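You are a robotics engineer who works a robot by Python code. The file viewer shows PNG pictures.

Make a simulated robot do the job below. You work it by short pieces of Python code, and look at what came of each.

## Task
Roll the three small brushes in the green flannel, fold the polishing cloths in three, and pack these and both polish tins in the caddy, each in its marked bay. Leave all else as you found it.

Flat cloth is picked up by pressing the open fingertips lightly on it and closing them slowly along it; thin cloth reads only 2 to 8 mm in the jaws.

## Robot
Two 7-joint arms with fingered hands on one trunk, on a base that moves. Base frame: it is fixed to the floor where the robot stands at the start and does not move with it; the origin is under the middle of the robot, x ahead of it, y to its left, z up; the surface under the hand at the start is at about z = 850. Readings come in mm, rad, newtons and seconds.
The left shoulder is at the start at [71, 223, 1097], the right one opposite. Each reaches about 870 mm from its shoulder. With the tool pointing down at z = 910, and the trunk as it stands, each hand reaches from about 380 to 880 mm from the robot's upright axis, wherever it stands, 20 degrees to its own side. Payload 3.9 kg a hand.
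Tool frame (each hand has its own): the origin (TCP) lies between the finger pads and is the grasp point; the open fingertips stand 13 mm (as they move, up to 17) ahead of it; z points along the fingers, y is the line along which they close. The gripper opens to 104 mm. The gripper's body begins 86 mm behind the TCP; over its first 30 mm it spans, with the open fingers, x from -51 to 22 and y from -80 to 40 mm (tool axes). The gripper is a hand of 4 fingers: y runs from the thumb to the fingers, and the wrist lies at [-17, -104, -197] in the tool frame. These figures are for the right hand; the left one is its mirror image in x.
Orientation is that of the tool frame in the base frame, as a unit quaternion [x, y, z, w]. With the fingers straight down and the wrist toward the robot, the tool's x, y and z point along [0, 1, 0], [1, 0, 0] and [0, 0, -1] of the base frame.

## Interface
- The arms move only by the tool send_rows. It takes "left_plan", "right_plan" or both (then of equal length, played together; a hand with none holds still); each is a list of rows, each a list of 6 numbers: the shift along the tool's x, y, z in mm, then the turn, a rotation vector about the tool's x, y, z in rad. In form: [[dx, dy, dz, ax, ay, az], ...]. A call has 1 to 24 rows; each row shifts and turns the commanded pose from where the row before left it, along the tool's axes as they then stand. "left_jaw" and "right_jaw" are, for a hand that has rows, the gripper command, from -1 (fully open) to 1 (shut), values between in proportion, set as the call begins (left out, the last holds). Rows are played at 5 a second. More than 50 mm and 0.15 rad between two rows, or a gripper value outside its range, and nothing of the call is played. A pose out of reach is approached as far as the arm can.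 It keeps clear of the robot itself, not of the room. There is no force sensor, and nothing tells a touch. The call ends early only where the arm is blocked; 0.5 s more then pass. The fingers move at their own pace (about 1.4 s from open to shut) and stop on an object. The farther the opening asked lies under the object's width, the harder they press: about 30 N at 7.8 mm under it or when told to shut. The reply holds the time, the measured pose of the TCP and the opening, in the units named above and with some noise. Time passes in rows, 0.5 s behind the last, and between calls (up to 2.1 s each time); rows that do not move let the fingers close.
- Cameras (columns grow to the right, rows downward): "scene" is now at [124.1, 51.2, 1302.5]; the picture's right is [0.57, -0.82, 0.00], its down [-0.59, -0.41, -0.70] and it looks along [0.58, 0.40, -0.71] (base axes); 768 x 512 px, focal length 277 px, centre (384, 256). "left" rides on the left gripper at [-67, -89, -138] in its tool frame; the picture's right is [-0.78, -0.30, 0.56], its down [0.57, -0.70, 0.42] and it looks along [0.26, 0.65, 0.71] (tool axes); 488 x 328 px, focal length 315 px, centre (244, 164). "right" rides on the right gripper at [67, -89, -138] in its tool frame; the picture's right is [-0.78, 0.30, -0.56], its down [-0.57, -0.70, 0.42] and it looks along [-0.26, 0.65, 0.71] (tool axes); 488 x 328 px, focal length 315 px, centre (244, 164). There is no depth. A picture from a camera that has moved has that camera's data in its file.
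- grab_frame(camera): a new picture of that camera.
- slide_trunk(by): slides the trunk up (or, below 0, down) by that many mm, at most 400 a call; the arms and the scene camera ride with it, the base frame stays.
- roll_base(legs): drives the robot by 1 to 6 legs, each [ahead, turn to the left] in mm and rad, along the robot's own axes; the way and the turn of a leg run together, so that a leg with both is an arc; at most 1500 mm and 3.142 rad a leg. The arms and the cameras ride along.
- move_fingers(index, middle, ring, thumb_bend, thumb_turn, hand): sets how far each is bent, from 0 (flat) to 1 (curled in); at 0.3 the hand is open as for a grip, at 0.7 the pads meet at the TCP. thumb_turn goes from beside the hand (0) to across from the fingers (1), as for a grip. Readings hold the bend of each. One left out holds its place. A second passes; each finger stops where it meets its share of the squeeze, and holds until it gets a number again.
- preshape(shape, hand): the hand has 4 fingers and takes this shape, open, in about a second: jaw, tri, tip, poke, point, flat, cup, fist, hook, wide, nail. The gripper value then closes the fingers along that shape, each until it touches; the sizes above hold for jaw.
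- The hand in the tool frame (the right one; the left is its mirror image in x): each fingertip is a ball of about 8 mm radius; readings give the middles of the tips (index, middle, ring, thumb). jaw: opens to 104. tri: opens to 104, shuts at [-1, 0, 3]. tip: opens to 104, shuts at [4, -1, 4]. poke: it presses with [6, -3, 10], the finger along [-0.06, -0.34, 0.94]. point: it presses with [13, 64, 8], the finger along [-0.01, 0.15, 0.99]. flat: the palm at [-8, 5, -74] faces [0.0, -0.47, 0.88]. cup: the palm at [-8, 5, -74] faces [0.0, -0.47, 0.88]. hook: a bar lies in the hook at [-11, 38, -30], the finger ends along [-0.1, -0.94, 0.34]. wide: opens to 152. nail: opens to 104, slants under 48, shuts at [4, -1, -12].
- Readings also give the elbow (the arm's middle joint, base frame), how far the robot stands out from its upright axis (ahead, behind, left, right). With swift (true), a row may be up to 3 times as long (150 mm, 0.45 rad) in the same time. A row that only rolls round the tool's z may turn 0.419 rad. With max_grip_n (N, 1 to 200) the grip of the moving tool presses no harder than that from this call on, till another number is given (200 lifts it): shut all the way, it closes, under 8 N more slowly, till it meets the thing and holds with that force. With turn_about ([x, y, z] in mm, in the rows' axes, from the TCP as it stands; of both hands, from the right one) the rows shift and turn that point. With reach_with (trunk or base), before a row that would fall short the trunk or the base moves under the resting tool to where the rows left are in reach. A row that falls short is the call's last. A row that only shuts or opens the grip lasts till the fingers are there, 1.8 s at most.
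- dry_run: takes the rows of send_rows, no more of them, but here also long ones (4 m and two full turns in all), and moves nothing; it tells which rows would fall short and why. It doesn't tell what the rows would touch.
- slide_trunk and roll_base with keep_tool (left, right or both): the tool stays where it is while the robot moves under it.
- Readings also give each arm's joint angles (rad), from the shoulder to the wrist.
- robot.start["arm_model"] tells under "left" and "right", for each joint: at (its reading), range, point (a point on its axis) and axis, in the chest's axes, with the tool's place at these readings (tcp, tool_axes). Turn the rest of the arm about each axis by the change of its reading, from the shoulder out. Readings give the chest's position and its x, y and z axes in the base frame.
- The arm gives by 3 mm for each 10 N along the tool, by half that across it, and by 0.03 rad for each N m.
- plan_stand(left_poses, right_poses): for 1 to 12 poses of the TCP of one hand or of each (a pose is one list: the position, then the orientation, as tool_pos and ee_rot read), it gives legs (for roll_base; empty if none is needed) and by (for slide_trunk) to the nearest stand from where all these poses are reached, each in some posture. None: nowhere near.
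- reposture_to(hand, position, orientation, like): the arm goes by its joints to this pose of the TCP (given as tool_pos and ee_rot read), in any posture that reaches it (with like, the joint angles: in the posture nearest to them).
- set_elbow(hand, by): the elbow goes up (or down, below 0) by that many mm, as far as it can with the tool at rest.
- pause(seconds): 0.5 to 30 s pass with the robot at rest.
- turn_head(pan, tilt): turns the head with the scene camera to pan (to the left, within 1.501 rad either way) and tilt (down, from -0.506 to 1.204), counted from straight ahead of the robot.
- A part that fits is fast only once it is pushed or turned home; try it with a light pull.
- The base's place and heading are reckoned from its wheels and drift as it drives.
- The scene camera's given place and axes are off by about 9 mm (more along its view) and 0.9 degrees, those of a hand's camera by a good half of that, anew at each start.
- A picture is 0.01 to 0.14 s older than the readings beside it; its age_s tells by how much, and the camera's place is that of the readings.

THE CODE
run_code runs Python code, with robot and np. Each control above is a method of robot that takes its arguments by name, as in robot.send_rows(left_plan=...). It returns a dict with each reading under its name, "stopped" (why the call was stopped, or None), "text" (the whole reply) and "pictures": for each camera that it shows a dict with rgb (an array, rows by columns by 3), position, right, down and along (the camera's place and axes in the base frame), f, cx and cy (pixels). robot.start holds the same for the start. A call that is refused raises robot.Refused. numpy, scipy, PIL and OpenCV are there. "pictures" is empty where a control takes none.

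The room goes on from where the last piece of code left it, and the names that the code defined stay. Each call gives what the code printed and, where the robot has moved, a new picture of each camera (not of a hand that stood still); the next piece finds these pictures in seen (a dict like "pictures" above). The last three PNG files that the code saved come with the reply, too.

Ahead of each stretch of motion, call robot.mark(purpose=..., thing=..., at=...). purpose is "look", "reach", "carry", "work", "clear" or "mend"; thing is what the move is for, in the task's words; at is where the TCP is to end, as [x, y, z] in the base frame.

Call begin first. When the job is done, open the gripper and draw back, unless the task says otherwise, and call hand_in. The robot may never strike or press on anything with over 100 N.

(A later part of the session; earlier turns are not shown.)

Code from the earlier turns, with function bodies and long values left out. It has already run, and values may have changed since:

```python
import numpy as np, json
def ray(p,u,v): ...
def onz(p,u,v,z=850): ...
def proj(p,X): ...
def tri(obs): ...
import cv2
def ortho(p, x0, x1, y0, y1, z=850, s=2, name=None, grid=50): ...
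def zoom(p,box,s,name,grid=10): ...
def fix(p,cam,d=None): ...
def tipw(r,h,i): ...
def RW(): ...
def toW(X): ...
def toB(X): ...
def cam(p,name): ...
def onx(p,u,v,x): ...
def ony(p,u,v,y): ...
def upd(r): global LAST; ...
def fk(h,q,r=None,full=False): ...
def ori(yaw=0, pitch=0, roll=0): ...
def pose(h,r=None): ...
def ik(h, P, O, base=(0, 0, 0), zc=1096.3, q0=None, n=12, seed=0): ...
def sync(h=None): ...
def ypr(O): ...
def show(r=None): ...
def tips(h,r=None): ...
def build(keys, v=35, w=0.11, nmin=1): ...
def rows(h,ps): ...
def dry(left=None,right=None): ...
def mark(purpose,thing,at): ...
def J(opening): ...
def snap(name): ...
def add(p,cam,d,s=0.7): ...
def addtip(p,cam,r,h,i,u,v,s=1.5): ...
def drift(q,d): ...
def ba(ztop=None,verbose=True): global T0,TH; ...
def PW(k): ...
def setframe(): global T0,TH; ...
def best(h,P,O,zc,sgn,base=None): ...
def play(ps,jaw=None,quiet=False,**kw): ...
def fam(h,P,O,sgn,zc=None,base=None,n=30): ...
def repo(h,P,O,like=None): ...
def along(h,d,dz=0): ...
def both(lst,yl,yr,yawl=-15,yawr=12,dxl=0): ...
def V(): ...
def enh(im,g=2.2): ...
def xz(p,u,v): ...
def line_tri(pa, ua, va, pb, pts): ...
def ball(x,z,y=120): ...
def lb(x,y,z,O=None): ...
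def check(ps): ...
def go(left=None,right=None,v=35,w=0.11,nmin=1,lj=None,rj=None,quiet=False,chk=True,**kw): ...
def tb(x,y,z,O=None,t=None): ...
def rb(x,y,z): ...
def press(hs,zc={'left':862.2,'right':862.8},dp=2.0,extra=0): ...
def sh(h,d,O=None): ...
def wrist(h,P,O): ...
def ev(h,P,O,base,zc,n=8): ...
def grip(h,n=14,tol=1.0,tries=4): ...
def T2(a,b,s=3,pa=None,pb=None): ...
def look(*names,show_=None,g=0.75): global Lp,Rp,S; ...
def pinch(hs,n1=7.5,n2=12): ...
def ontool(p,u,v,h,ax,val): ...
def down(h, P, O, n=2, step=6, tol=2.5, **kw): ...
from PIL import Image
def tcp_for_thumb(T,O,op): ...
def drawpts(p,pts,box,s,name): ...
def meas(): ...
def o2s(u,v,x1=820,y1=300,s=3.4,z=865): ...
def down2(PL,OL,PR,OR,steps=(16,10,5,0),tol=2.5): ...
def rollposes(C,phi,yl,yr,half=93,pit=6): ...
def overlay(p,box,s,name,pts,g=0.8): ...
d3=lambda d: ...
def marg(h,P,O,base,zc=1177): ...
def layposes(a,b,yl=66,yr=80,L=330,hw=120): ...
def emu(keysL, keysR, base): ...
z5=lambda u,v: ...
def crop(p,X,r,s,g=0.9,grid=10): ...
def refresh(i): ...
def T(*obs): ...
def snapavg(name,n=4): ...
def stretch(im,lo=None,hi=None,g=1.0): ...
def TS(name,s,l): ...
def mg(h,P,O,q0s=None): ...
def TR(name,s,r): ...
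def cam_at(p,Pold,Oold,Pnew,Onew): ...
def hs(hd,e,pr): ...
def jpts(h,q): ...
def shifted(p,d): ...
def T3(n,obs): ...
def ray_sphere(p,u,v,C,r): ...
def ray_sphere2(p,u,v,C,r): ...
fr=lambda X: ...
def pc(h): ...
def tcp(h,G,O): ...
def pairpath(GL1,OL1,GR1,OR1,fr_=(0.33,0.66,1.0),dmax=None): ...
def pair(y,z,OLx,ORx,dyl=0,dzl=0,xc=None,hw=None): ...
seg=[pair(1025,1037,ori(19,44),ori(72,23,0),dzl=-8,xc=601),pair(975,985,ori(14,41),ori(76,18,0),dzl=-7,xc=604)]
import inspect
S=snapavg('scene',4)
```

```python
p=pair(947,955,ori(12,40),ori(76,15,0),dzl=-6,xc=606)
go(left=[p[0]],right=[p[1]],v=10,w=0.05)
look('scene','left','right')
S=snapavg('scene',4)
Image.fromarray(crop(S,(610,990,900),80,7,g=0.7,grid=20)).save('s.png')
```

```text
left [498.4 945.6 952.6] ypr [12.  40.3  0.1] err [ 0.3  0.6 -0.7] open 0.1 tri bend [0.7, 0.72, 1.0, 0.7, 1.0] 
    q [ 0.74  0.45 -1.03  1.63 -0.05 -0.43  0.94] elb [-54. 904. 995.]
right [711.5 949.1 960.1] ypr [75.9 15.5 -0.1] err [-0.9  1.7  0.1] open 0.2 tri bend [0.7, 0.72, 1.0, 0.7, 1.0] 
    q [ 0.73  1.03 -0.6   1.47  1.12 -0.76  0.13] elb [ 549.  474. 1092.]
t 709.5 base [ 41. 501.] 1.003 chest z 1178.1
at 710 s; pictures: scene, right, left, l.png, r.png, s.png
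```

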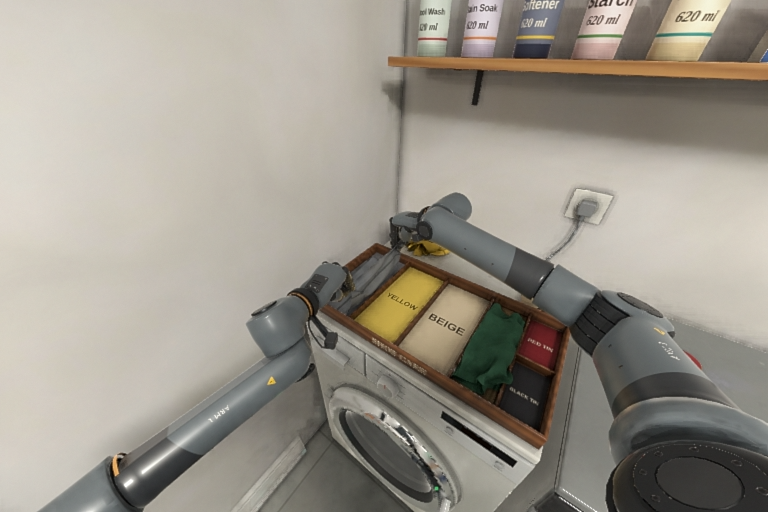

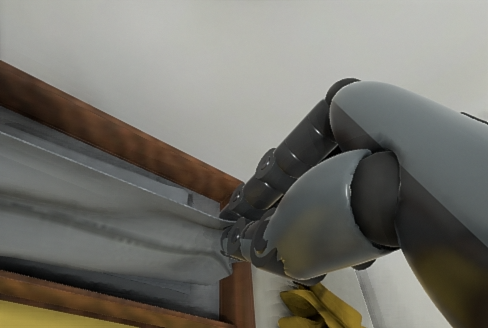

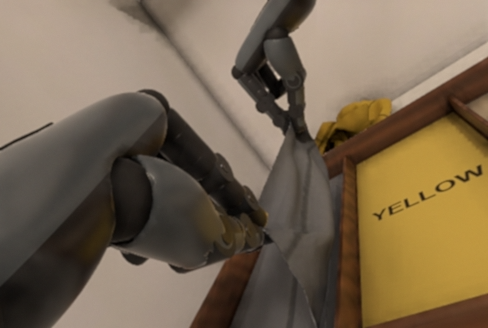

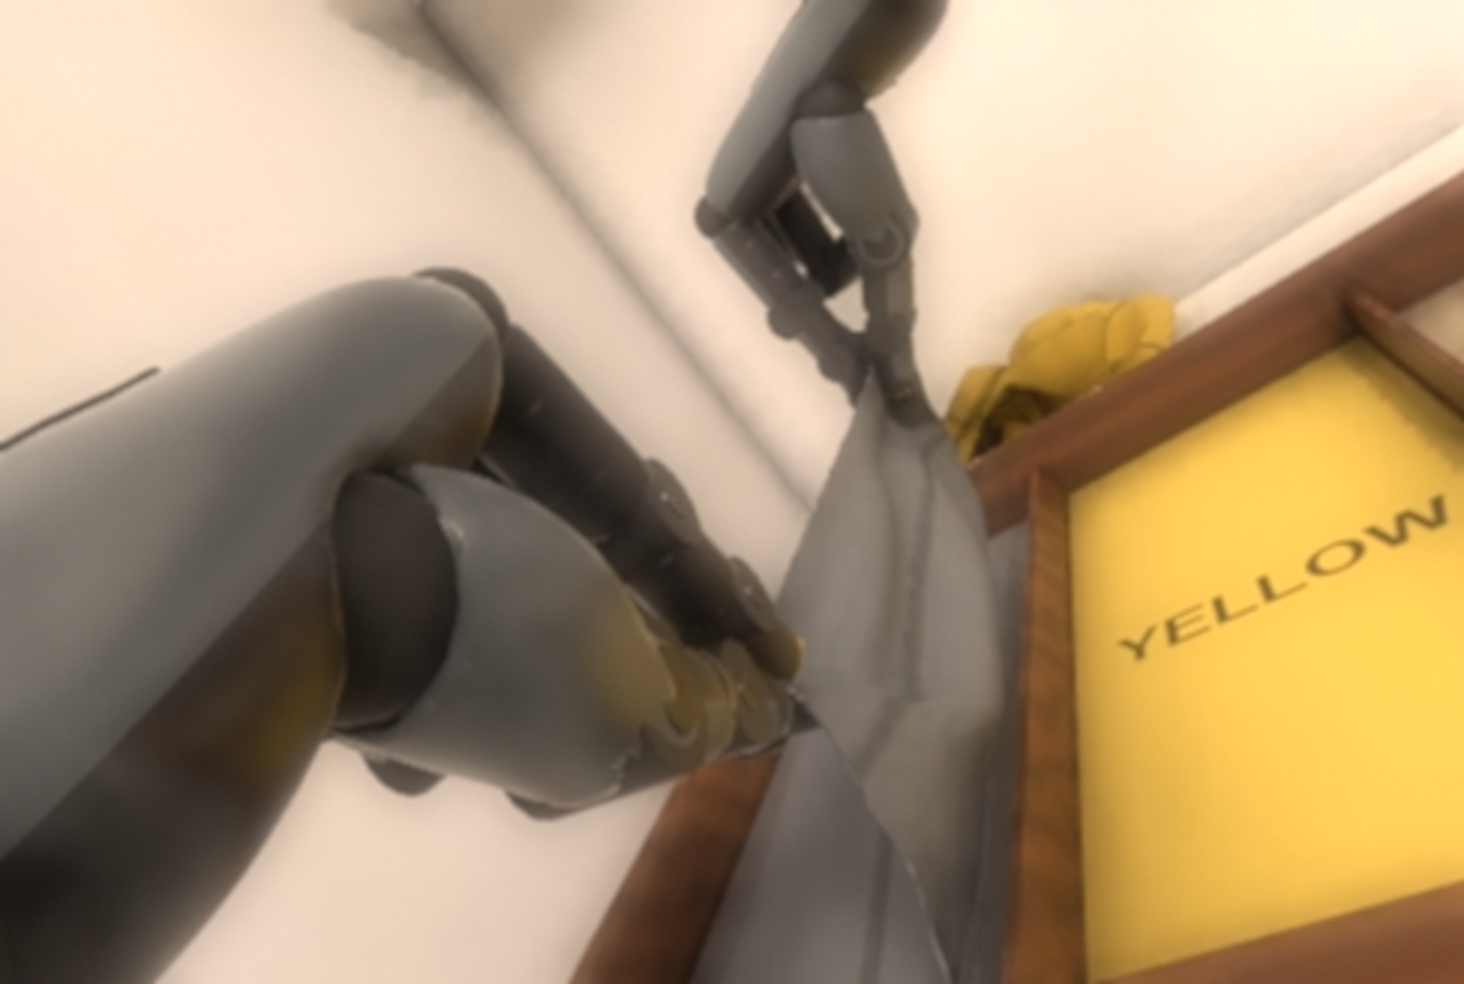

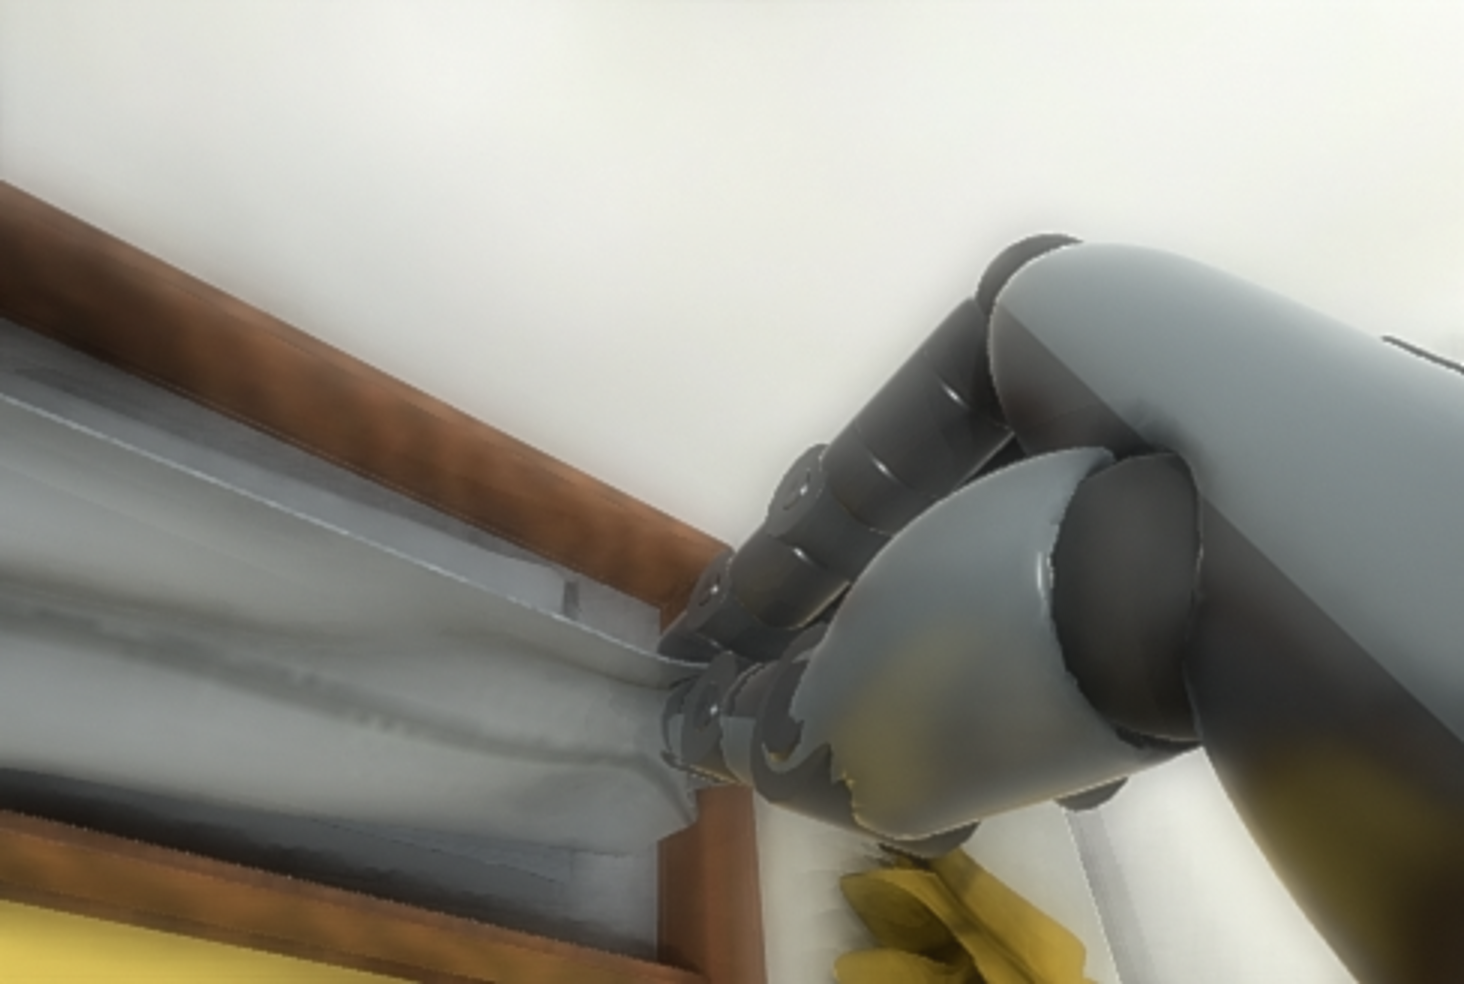

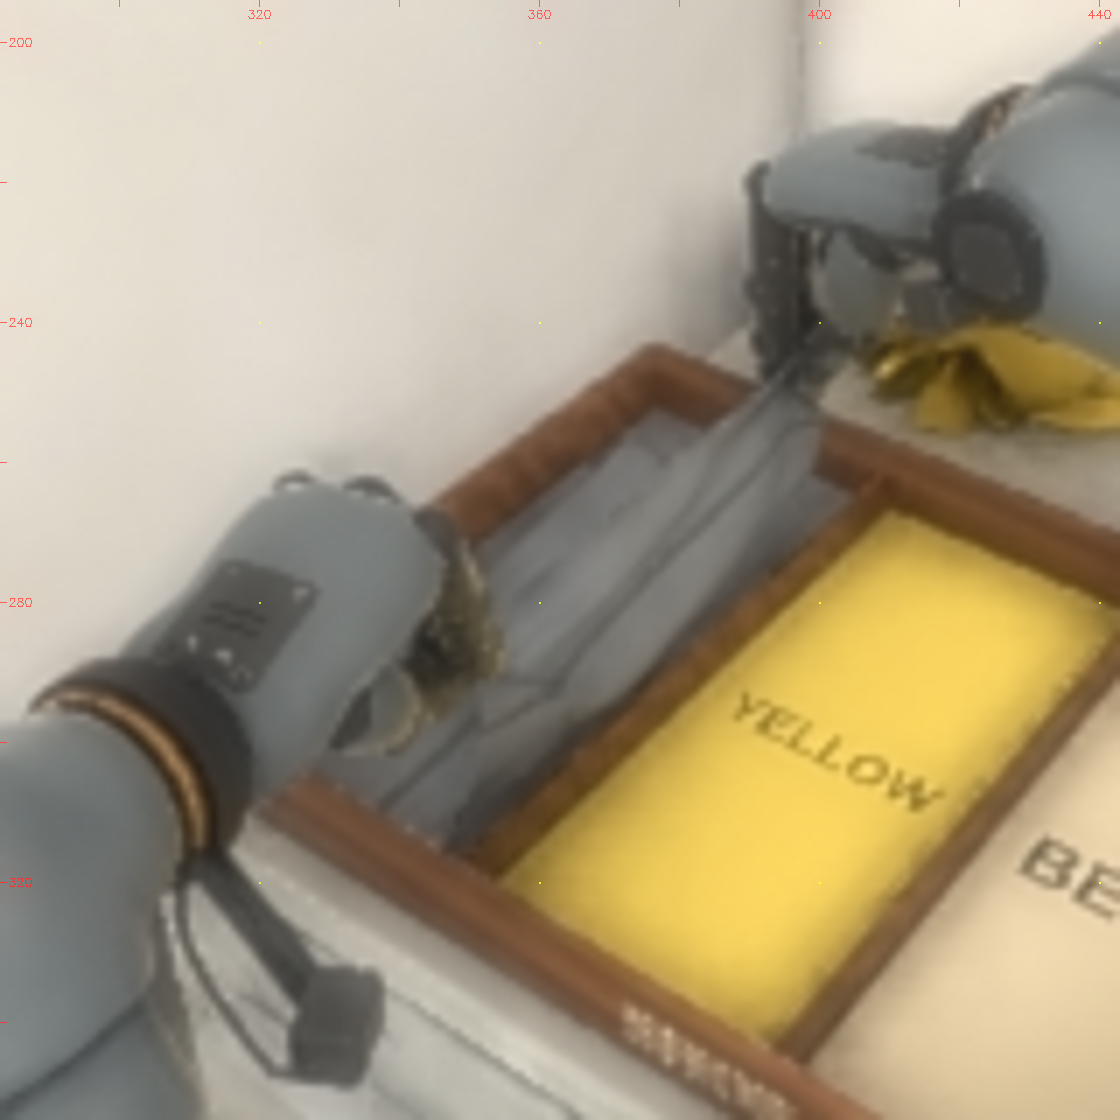

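```python
look('left','right'); S=snapavg('scene',6); Lp=snapavg('left',4); Rp=snapavg('right',4)
for nm,p,pts in [('S',S,[(338,309),(350.1,297.6),(370,258),(350,274)]),('L',Lp,[(880/3,860/3),(872/3,980/3),(945/3,975/3),(1000/3,700/3),(985/3,880/3)]),('R',Rp,[(565/3,570/3),(570/3,610/3),(570/3,860/3),(570/3,900/3),(440/3,820/3),(560/3,885/3),(20/3,375/3),(200/3,430/3)])]:
    for q in pts: print(nm,np.round(q,1),onz(p,*q,864).round(1))
a=stretch(ortho(S,450,790,910,1090,z=864,s=3,grid=0),40,170)
b=stretch(ortho(Lp,450,790,910,1090,z=864,s=3,grid=0),30,140)
c=stretch(ortho(Rp,450,790,910,1090,z=864,s=3,grid=0),20,160)
im=np.ascontiguousarray(np.hstack([a,b,c]))
for k in range(3):
    for y in (954,1001,1050):
        cx=int((1090-y)*3)+k*a.shape[1]
        for r in range(0,im.shape[0],30): cv2.line(im,(cx,r),(cx,r+4),(255,255,0),1)
Image.fromarray(im).save('o.png')
```

```text
S [338 309] [494.3 984.6 864. ]
S [350.1 297.6] [545.  986.8 864. ]
S [370 258] [ 723.2 1055.3  864. ]
S [350 274] [ 621.8 1053.8  864. ]
L [293.3 286.7] [559. 988. 864.]
L [290.7 326.7] [516.2 982.1 864. ]
L [315. 325.] [510.7 960.6 864. ]
L [333.3 233.3] [612.9 951.7 864. ]
L [328.3 293.3] [535.9 951.9 864. ]
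R [188.3 190. ] [ 724.3 1052.7  864. ]
R [190.  203.3] [ 727.2 1037.7  864. ]
R [190.  286.7] [732.9 959.6 864. ]
R [190. 300.] [733.7 949.6 864. ]
R [146.7 273.3] [697.3 960.8 864. ]
R [186.7 295. ] [730.6 952.7 864. ]
R [  6.7 125. ] [ 575.9 1040.7  864. ]
R [ 66.7 143.3] [ 614.7 1047.   864. ]
at 710 s; pictures: l.png, r.png, o.png
```

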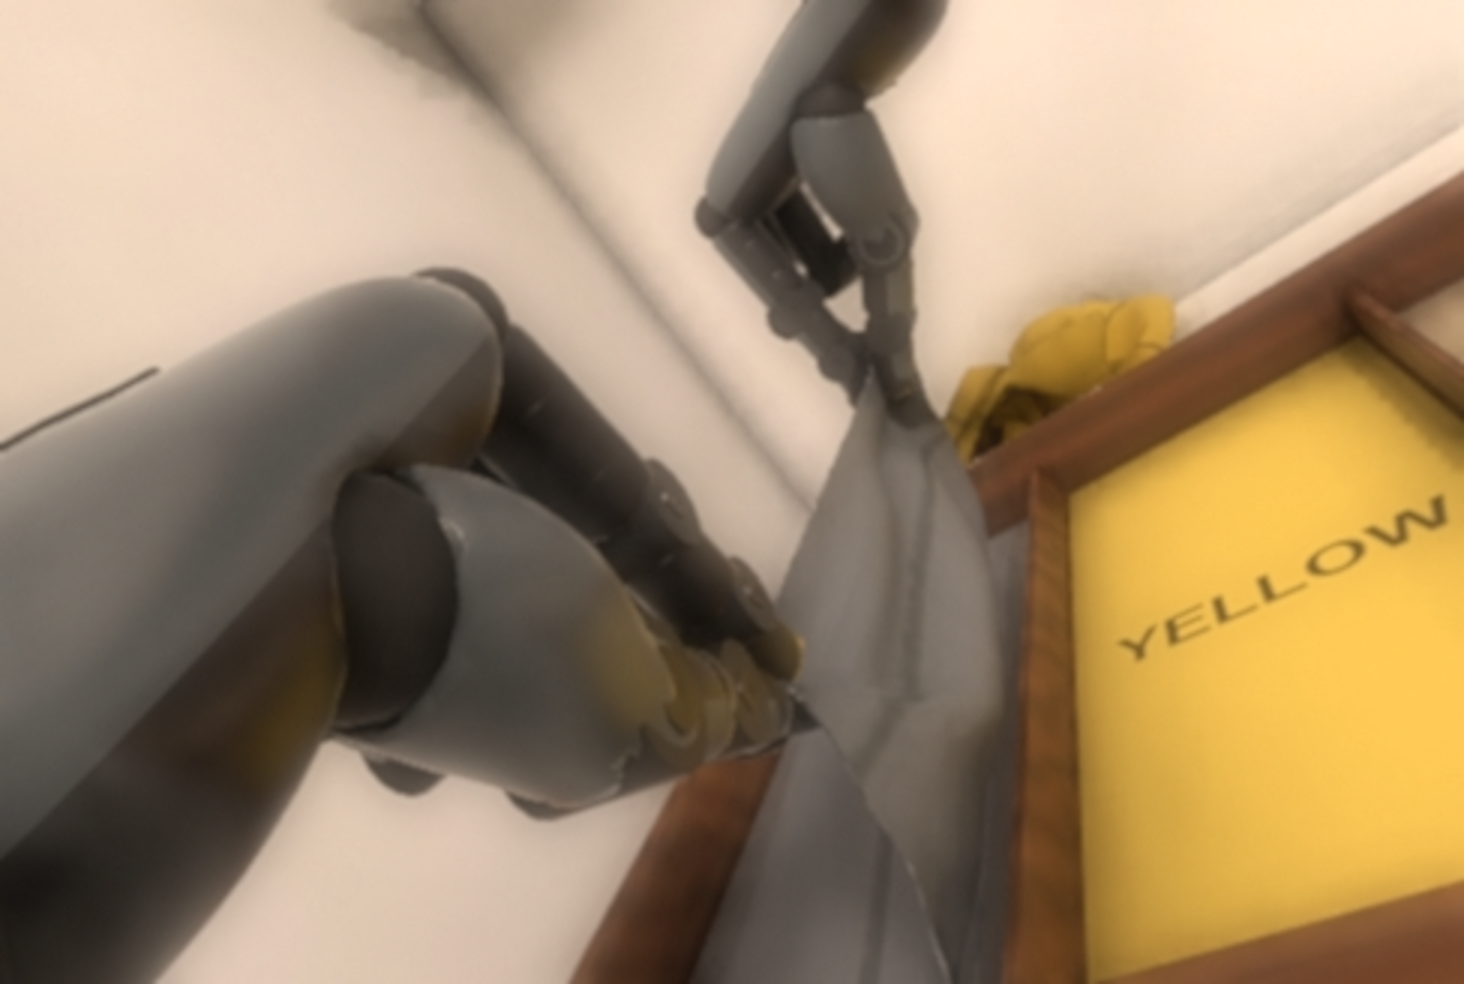

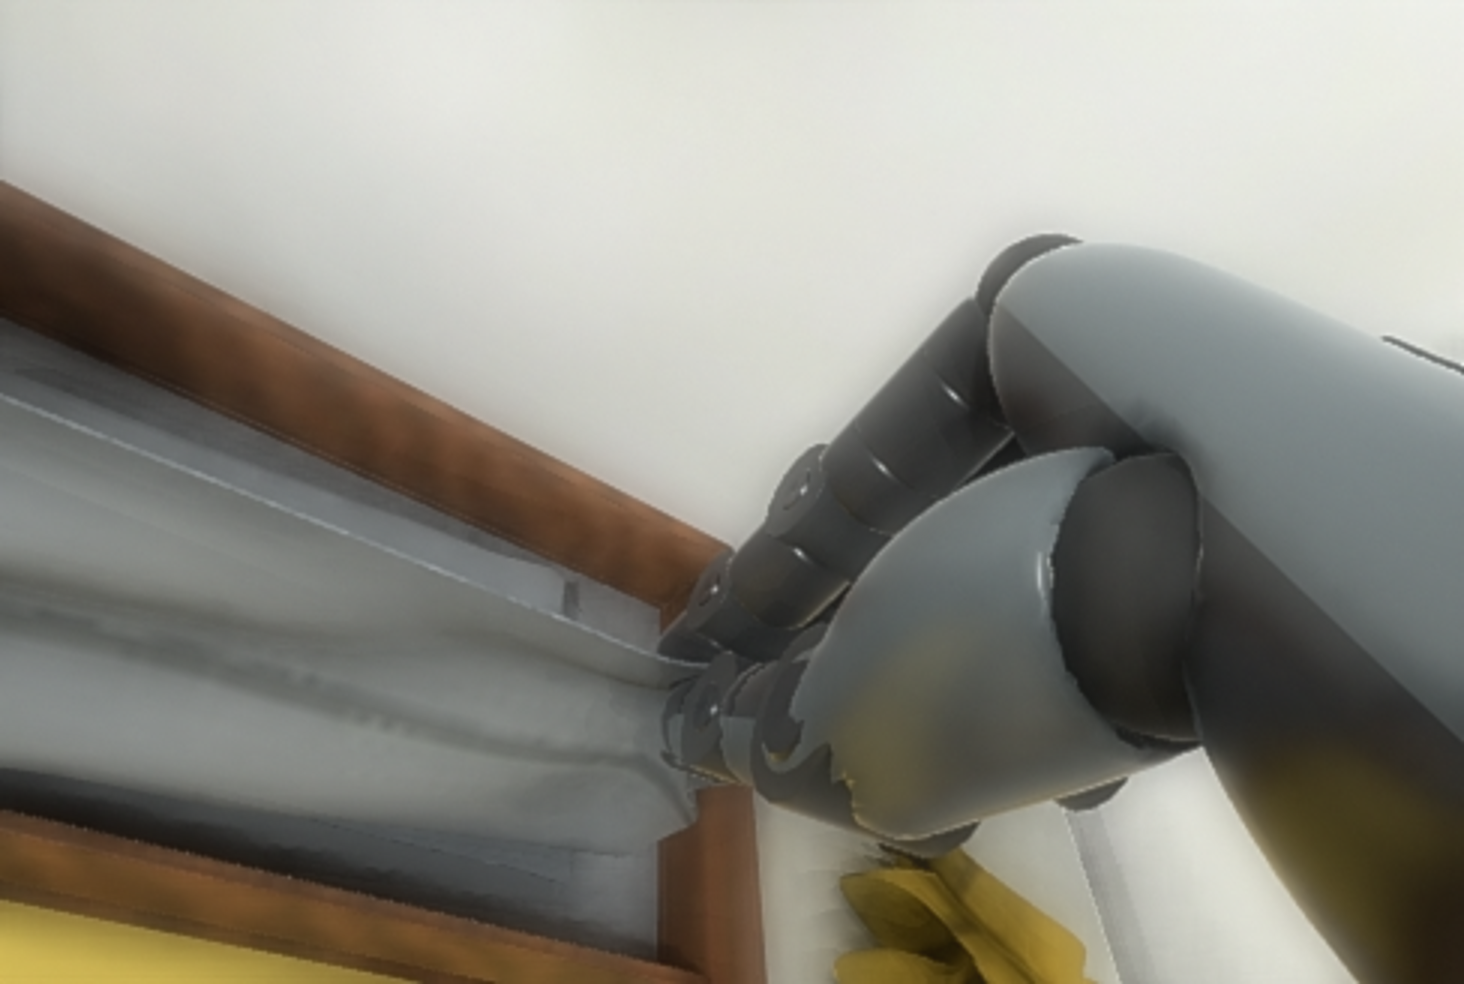

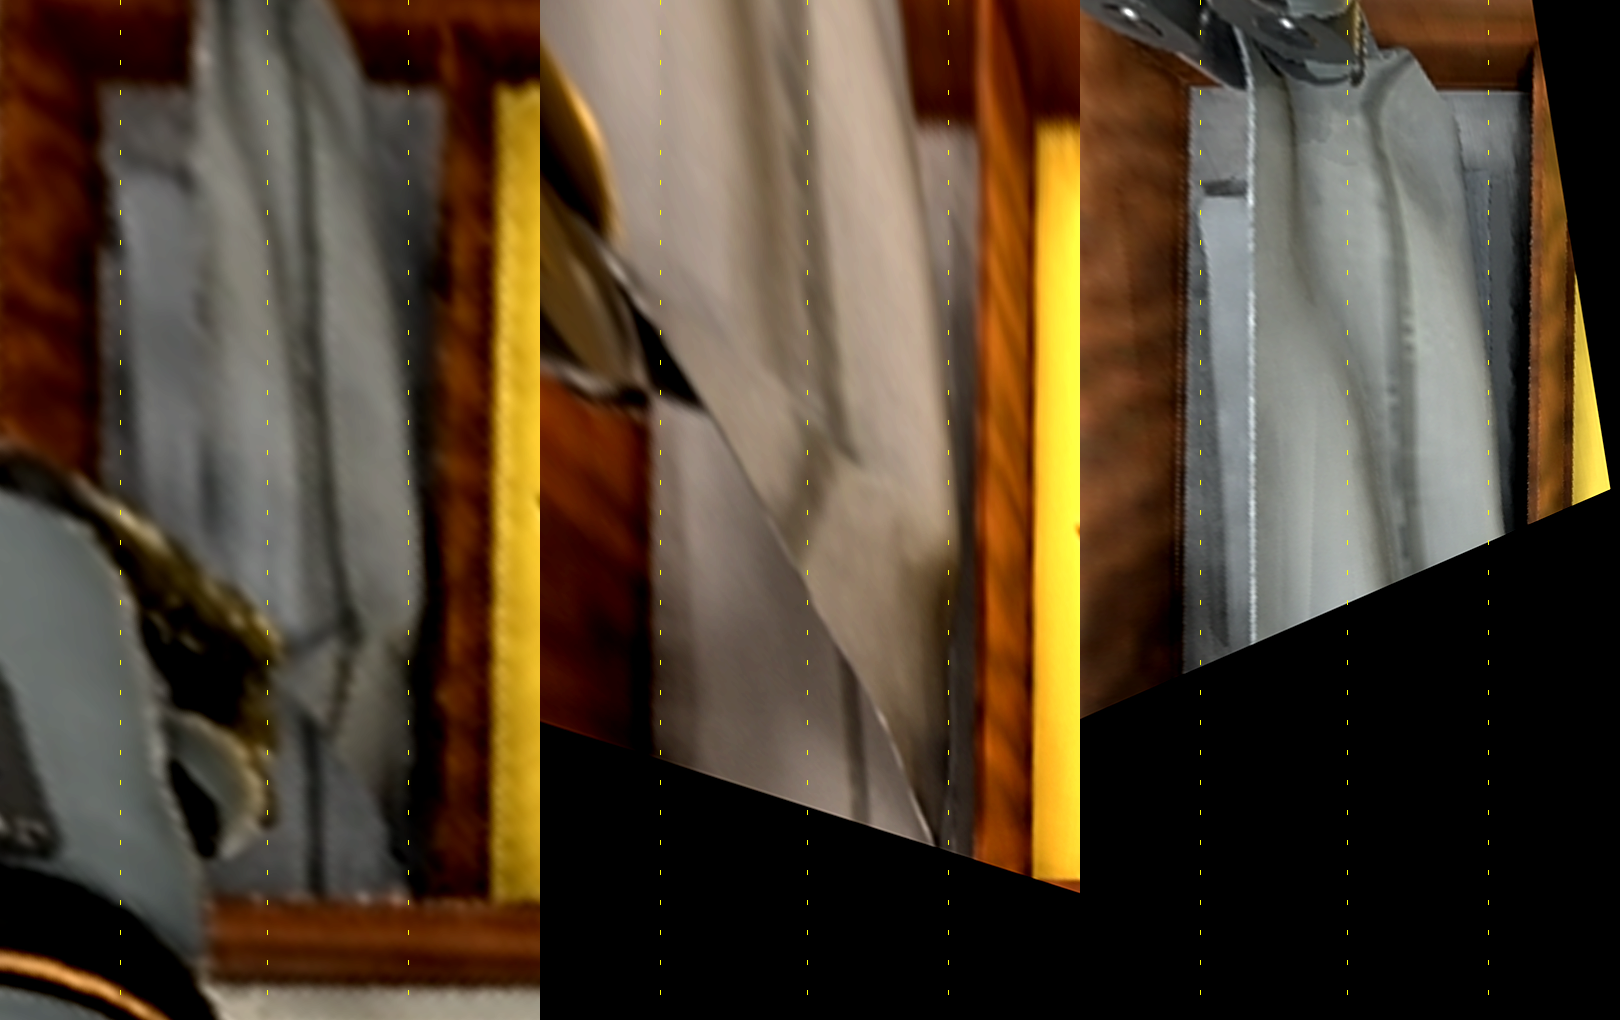

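```python
p1=pair(985,932,ori(16,38),ori(74,13,0),dzl=-2,xc=609)
p2=pair(1018,905,ori(20,36),ori(70,10,0),dzl=0,xc=610)
print(p2)
go(left=[p1[0],p2[0]],right=[p1[1],p2[1]],v=10,w=0.05)
look('scene','left','right')
S=snapavg('scene',4)
Image.fromarray(crop(S,(610,990,900),80,7,g=0.7,grid=20)).save('s.png')
```

```text
((array([ 502.65142741, 1016.10874464,  909.30102261]), Rotation.from_matrix(array([[-3.42020143e-01,  7.60227300e-01,  5.52337464e-01],
                            [ 9.39692621e-01,  2.76700108e-01,  2.01034396e-01],
                            [ 1.11022302e-16,  5.87785252e-01, -8.09016994e-01]]))), (array([ 716.75480587, 1018.92646604,  909.88094758]), Rotation.from_matrix(array([[-9.39692621e-01,  3.36824089e-01,  5.93911746e-02],
                            [ 3.42020143e-01,  9.25416578e-01,  1.63175911e-01],
                            [-1.38777878e-17,  1.73648178e-01, -9.84807753e-01]]))))
left [ 503.9 1017.7  909.5] ypr [19.7 36.   0.2] err [1.3 1.6 0.2] open 0.1 tri bend [0.7, 0.72, 1.0, 0.7, 1.0] 
    q [ 0.76  0.38 -0.99  1.4  -0.05 -0.42  0.94] elb [-29. 898. 992.]
right [ 714.6 1021.   909.3] ypr [70.2 10.3 -0. ] err [-2.1  2.  -0.6] open 0.2 tri bend [0.7, 0.72, 1.0, 0.7, 1.0] 
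    q [ 0.96  0.74 -0.75  1.03  1.   -0.76  0.16] elb [ 520.  574. 1084.]
t 712.0 base [ 41. 501.] 1.003 chest z 1178.1
at 712 s; pictures: scene, right, left, l.png, r.png, s.png
```

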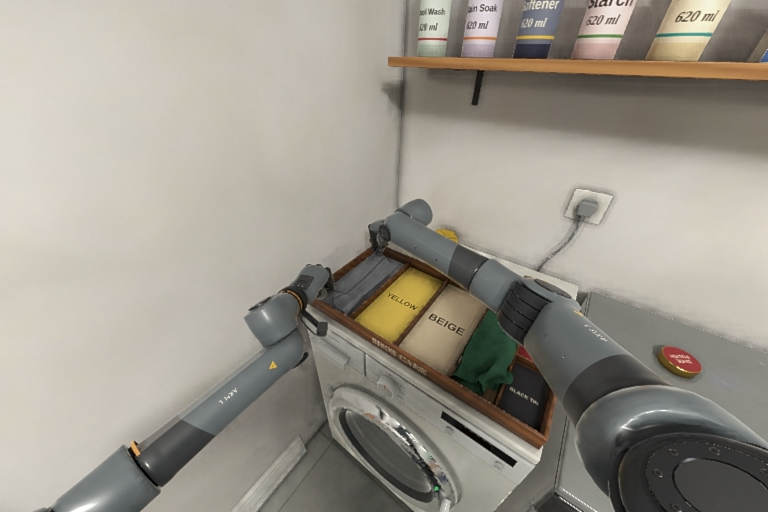

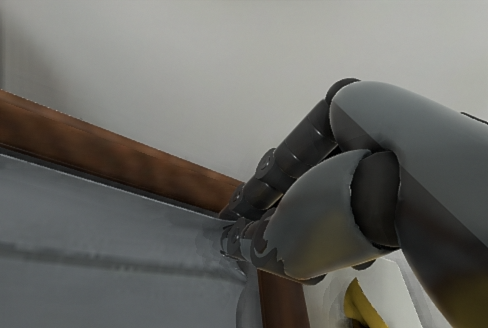

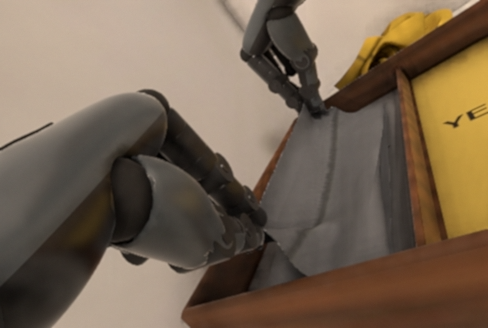

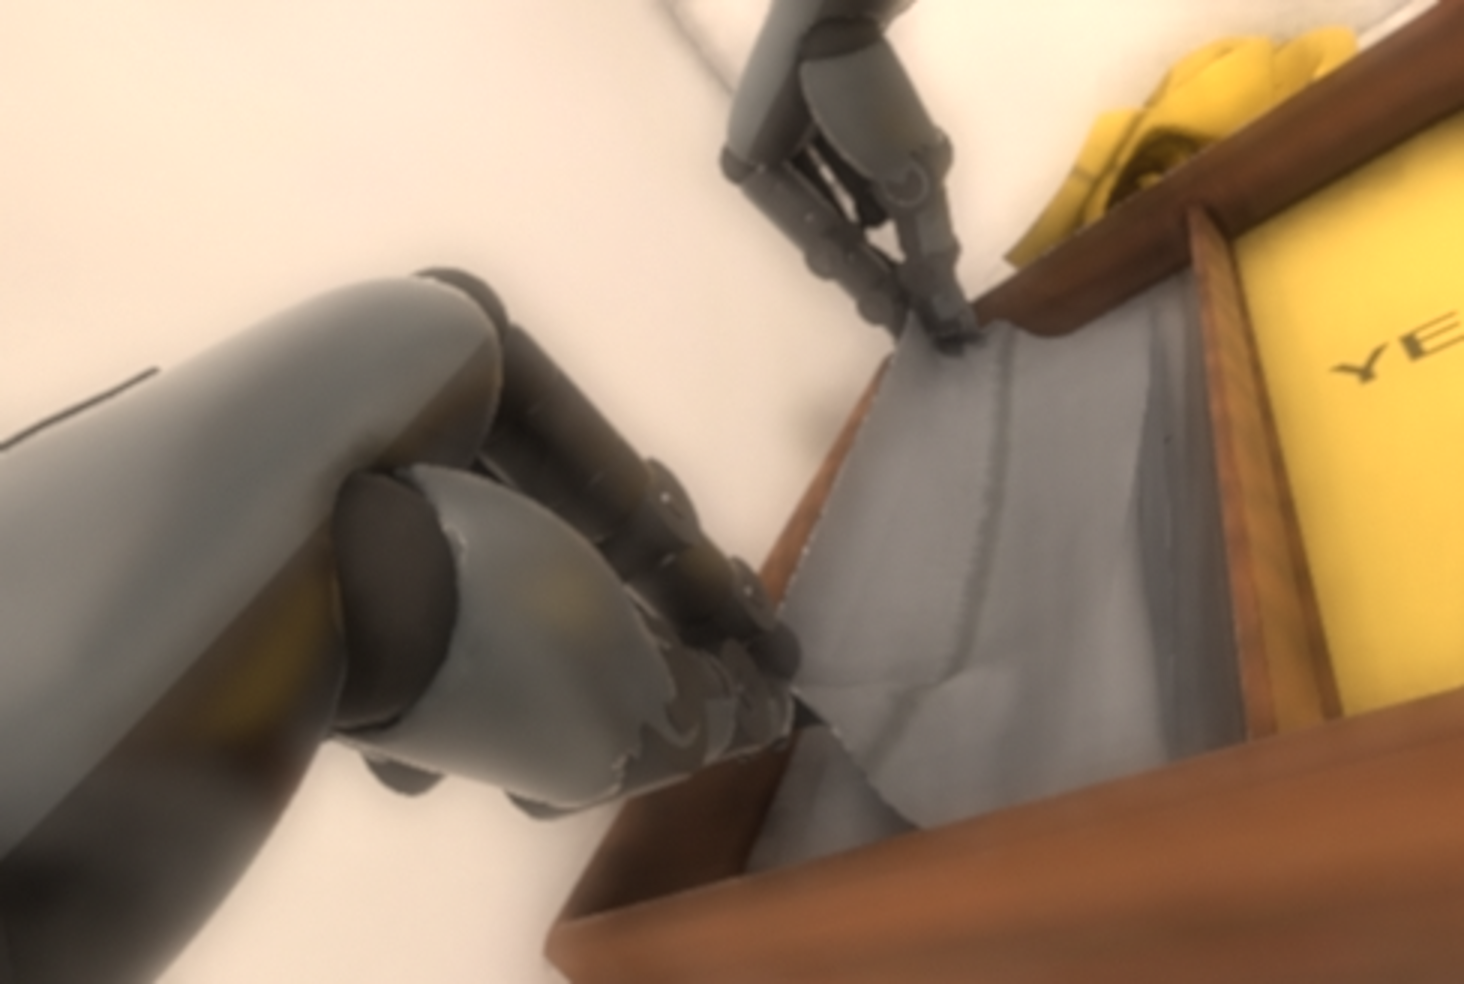

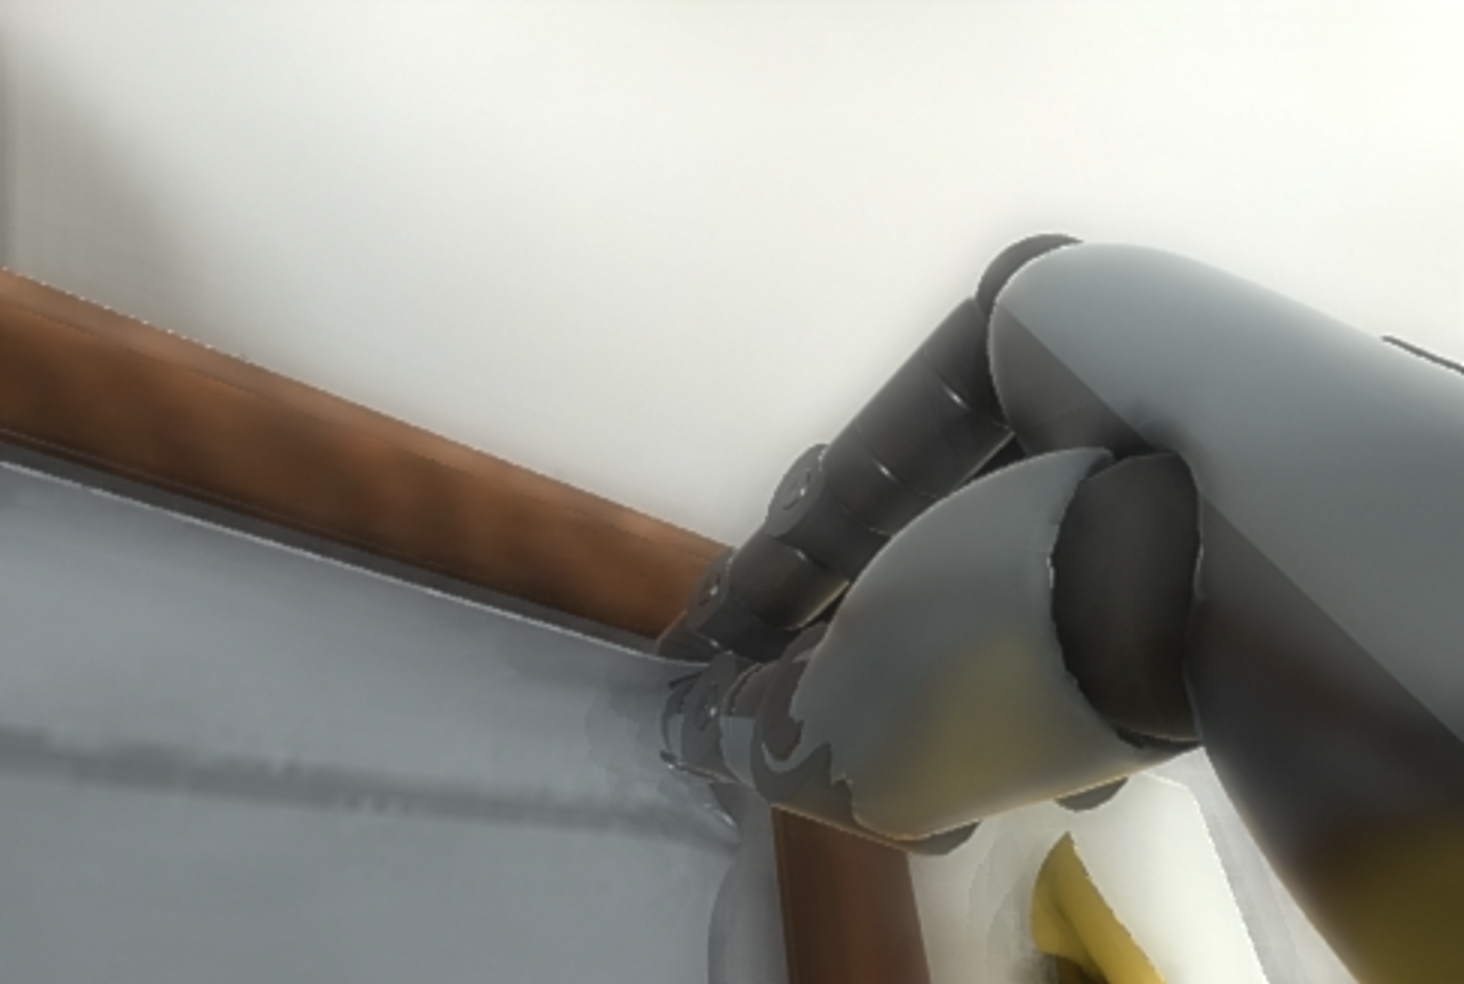

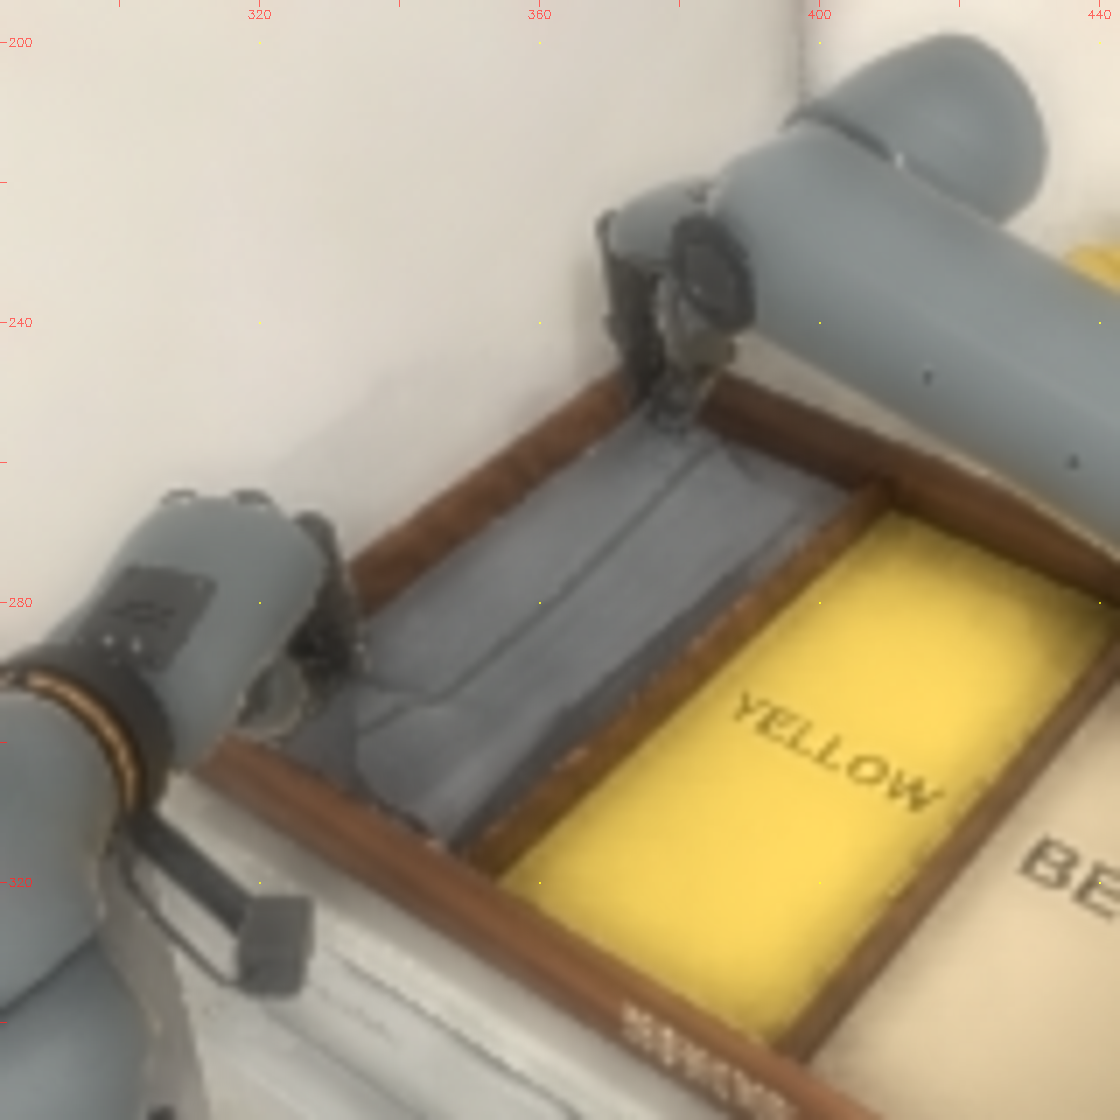

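```python
look('left'); S=snapavg('scene',6)
for nm,p,pts in [('L',Lp,[(1150/3,330/3),(1135/3,500/3),(1165/3,750/3),(1170/3,420/3)])]:
    for q in pts: print(nm,np.round(q,1),onz(p,*q,868).round(1))
TS('kink',(283+435/7,194+697/7),(955/3,675/3))
TS('stripeR',(283+712/7,194+445/7),(1005/3,335/3))
TS('stripeL',(283+360/7,194+737/7),(870/3,762/3))
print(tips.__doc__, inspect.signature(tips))
print(tips('left'),tips('right'))
```

```text
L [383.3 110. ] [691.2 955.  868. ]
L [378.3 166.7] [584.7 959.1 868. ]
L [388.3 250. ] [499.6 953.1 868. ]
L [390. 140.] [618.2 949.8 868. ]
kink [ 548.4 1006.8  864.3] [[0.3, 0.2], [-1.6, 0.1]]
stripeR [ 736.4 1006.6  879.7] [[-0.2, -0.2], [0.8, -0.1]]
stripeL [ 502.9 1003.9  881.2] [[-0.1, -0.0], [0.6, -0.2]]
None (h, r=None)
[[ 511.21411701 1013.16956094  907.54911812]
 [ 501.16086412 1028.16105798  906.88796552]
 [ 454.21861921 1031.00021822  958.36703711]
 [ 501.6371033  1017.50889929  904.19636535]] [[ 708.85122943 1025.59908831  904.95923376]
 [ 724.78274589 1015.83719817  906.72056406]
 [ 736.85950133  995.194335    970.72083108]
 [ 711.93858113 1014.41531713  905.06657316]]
at 712 s; pictures: l.png
```

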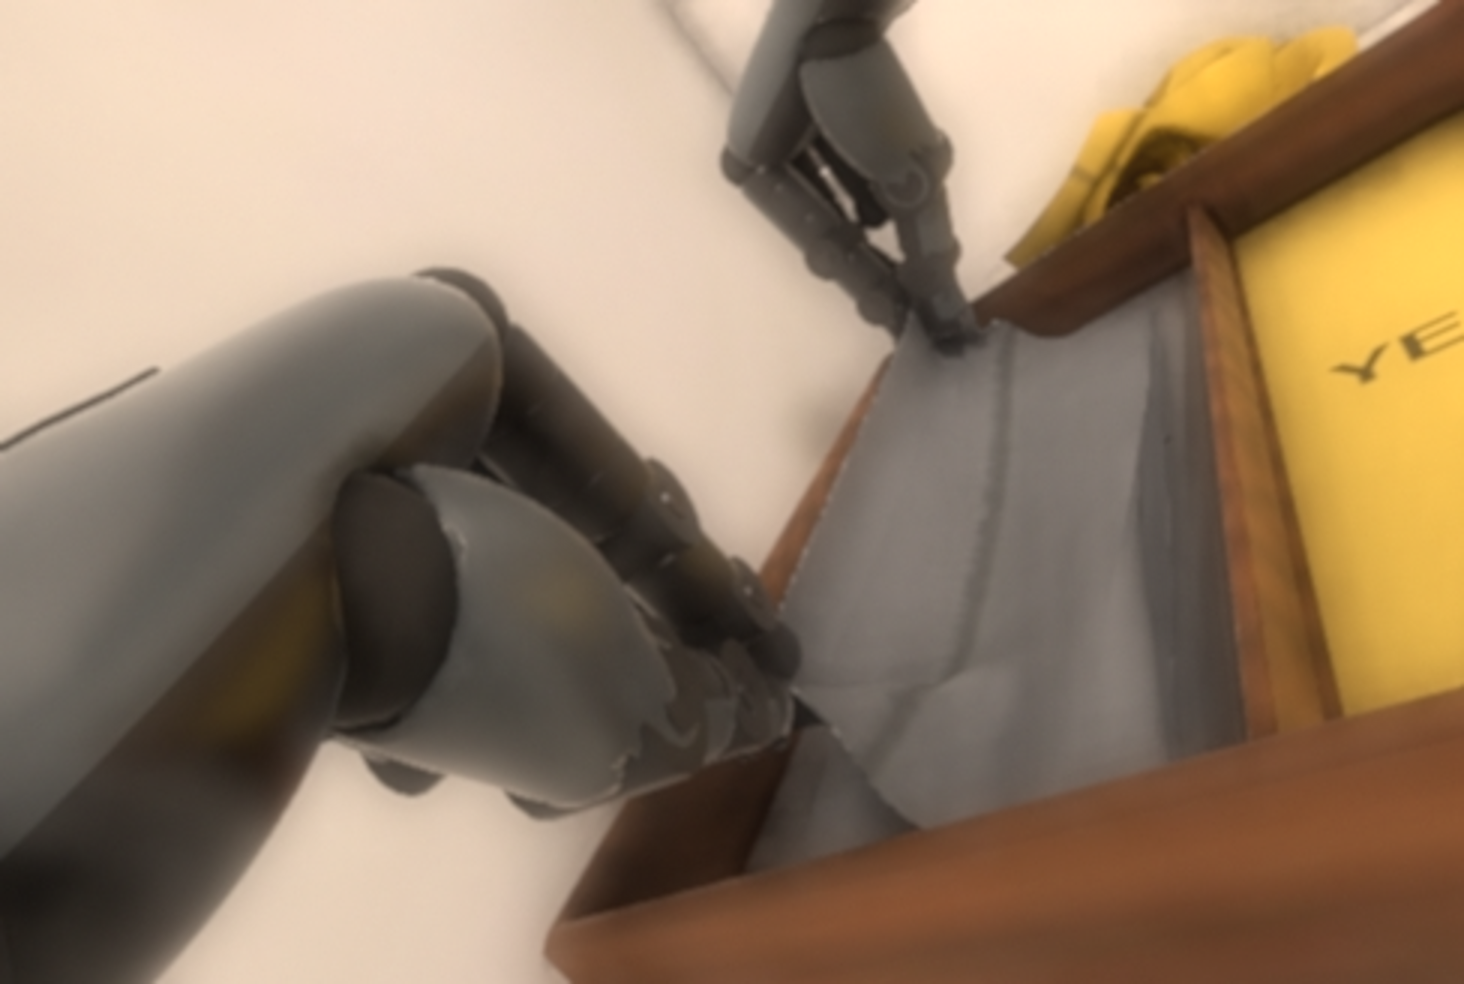

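```python
OL=ori(20,35); OR=ori(70,8)
L=(tcp('left',(504,1031,899.5),OL),OL); Rr=(tcp('right',(720,1031,890),OR),OR)
print(L[0],Rr[0])
go(left=[L],right=[Rr],v=7,w=0.05)
mark('clear','gray polishing cloth',L[0]+[-60,-20,60])
go(left=[L],right=[Rr],lj=J(20),rj=J(16))
look('scene','left','right')
S=snapavg('scene',4)
Image.fromarray(crop(S,(610,990,900),80,7,g=0.7,grid=20)).save('s.png')
```

```text
[ 504.72196871 1029.13441958  903.80097325] [ 718.80074381 1033.5526795   893.81387099]
left [ 505.8 1030.3  904.5] ypr [19.7 35.3  0. ] err [1.  1.1 0.7] open 0.1 tri bend [0.7, 0.72, 1.0, 0.7, 1.0] 
    q [ 0.8   0.38 -1.    1.35  0.   -0.39  0.92] elb [ -29.  906. 1000.]
right [ 717.8 1035.9  894.3] ypr [70.3  8.4 -0.1] err [-1.   2.4  0.5] open 0.2 tri bend [0.7, 0.72, 1.0, 0.7, 1.0] 
    q [ 1.04  0.64 -0.77  0.84  1.05 -0.75  0.06] elb [ 504.  608. 1094.]
t 713.6 base [ 41. 501.] 1.003 chest z 1178.1
left [ 505.1 1030.1  904.4] ypr [19.8 34.9 -0. ] err [0.4 0.9 0.6] open 21.5 tri bend [0.62, 0.62, 0.95, 0.62, 1.0] 
    q [ 0.8   0.38 -1.    1.36  0.01 -0.39  0.92] elb [ -29.  906. 1000.]
right [ 718.8 1034.9  896.4] ypr [70.3  8.4 -0.2] err [-0.   1.3  2.6] open 16.3 tri bend [0.63, 0.63, 0.95, 0.64, 1.0] 
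    q [ 1.04  0.64 -0.77  0.84  1.05 -0.75  0.06] elb [ 504.  608. 1094.]
t 714.6 base [ 41. 501.] 1.003 chest z 1178.1
at 715 s; pictures: scene, right, left, l.png, r.png, s.png
```

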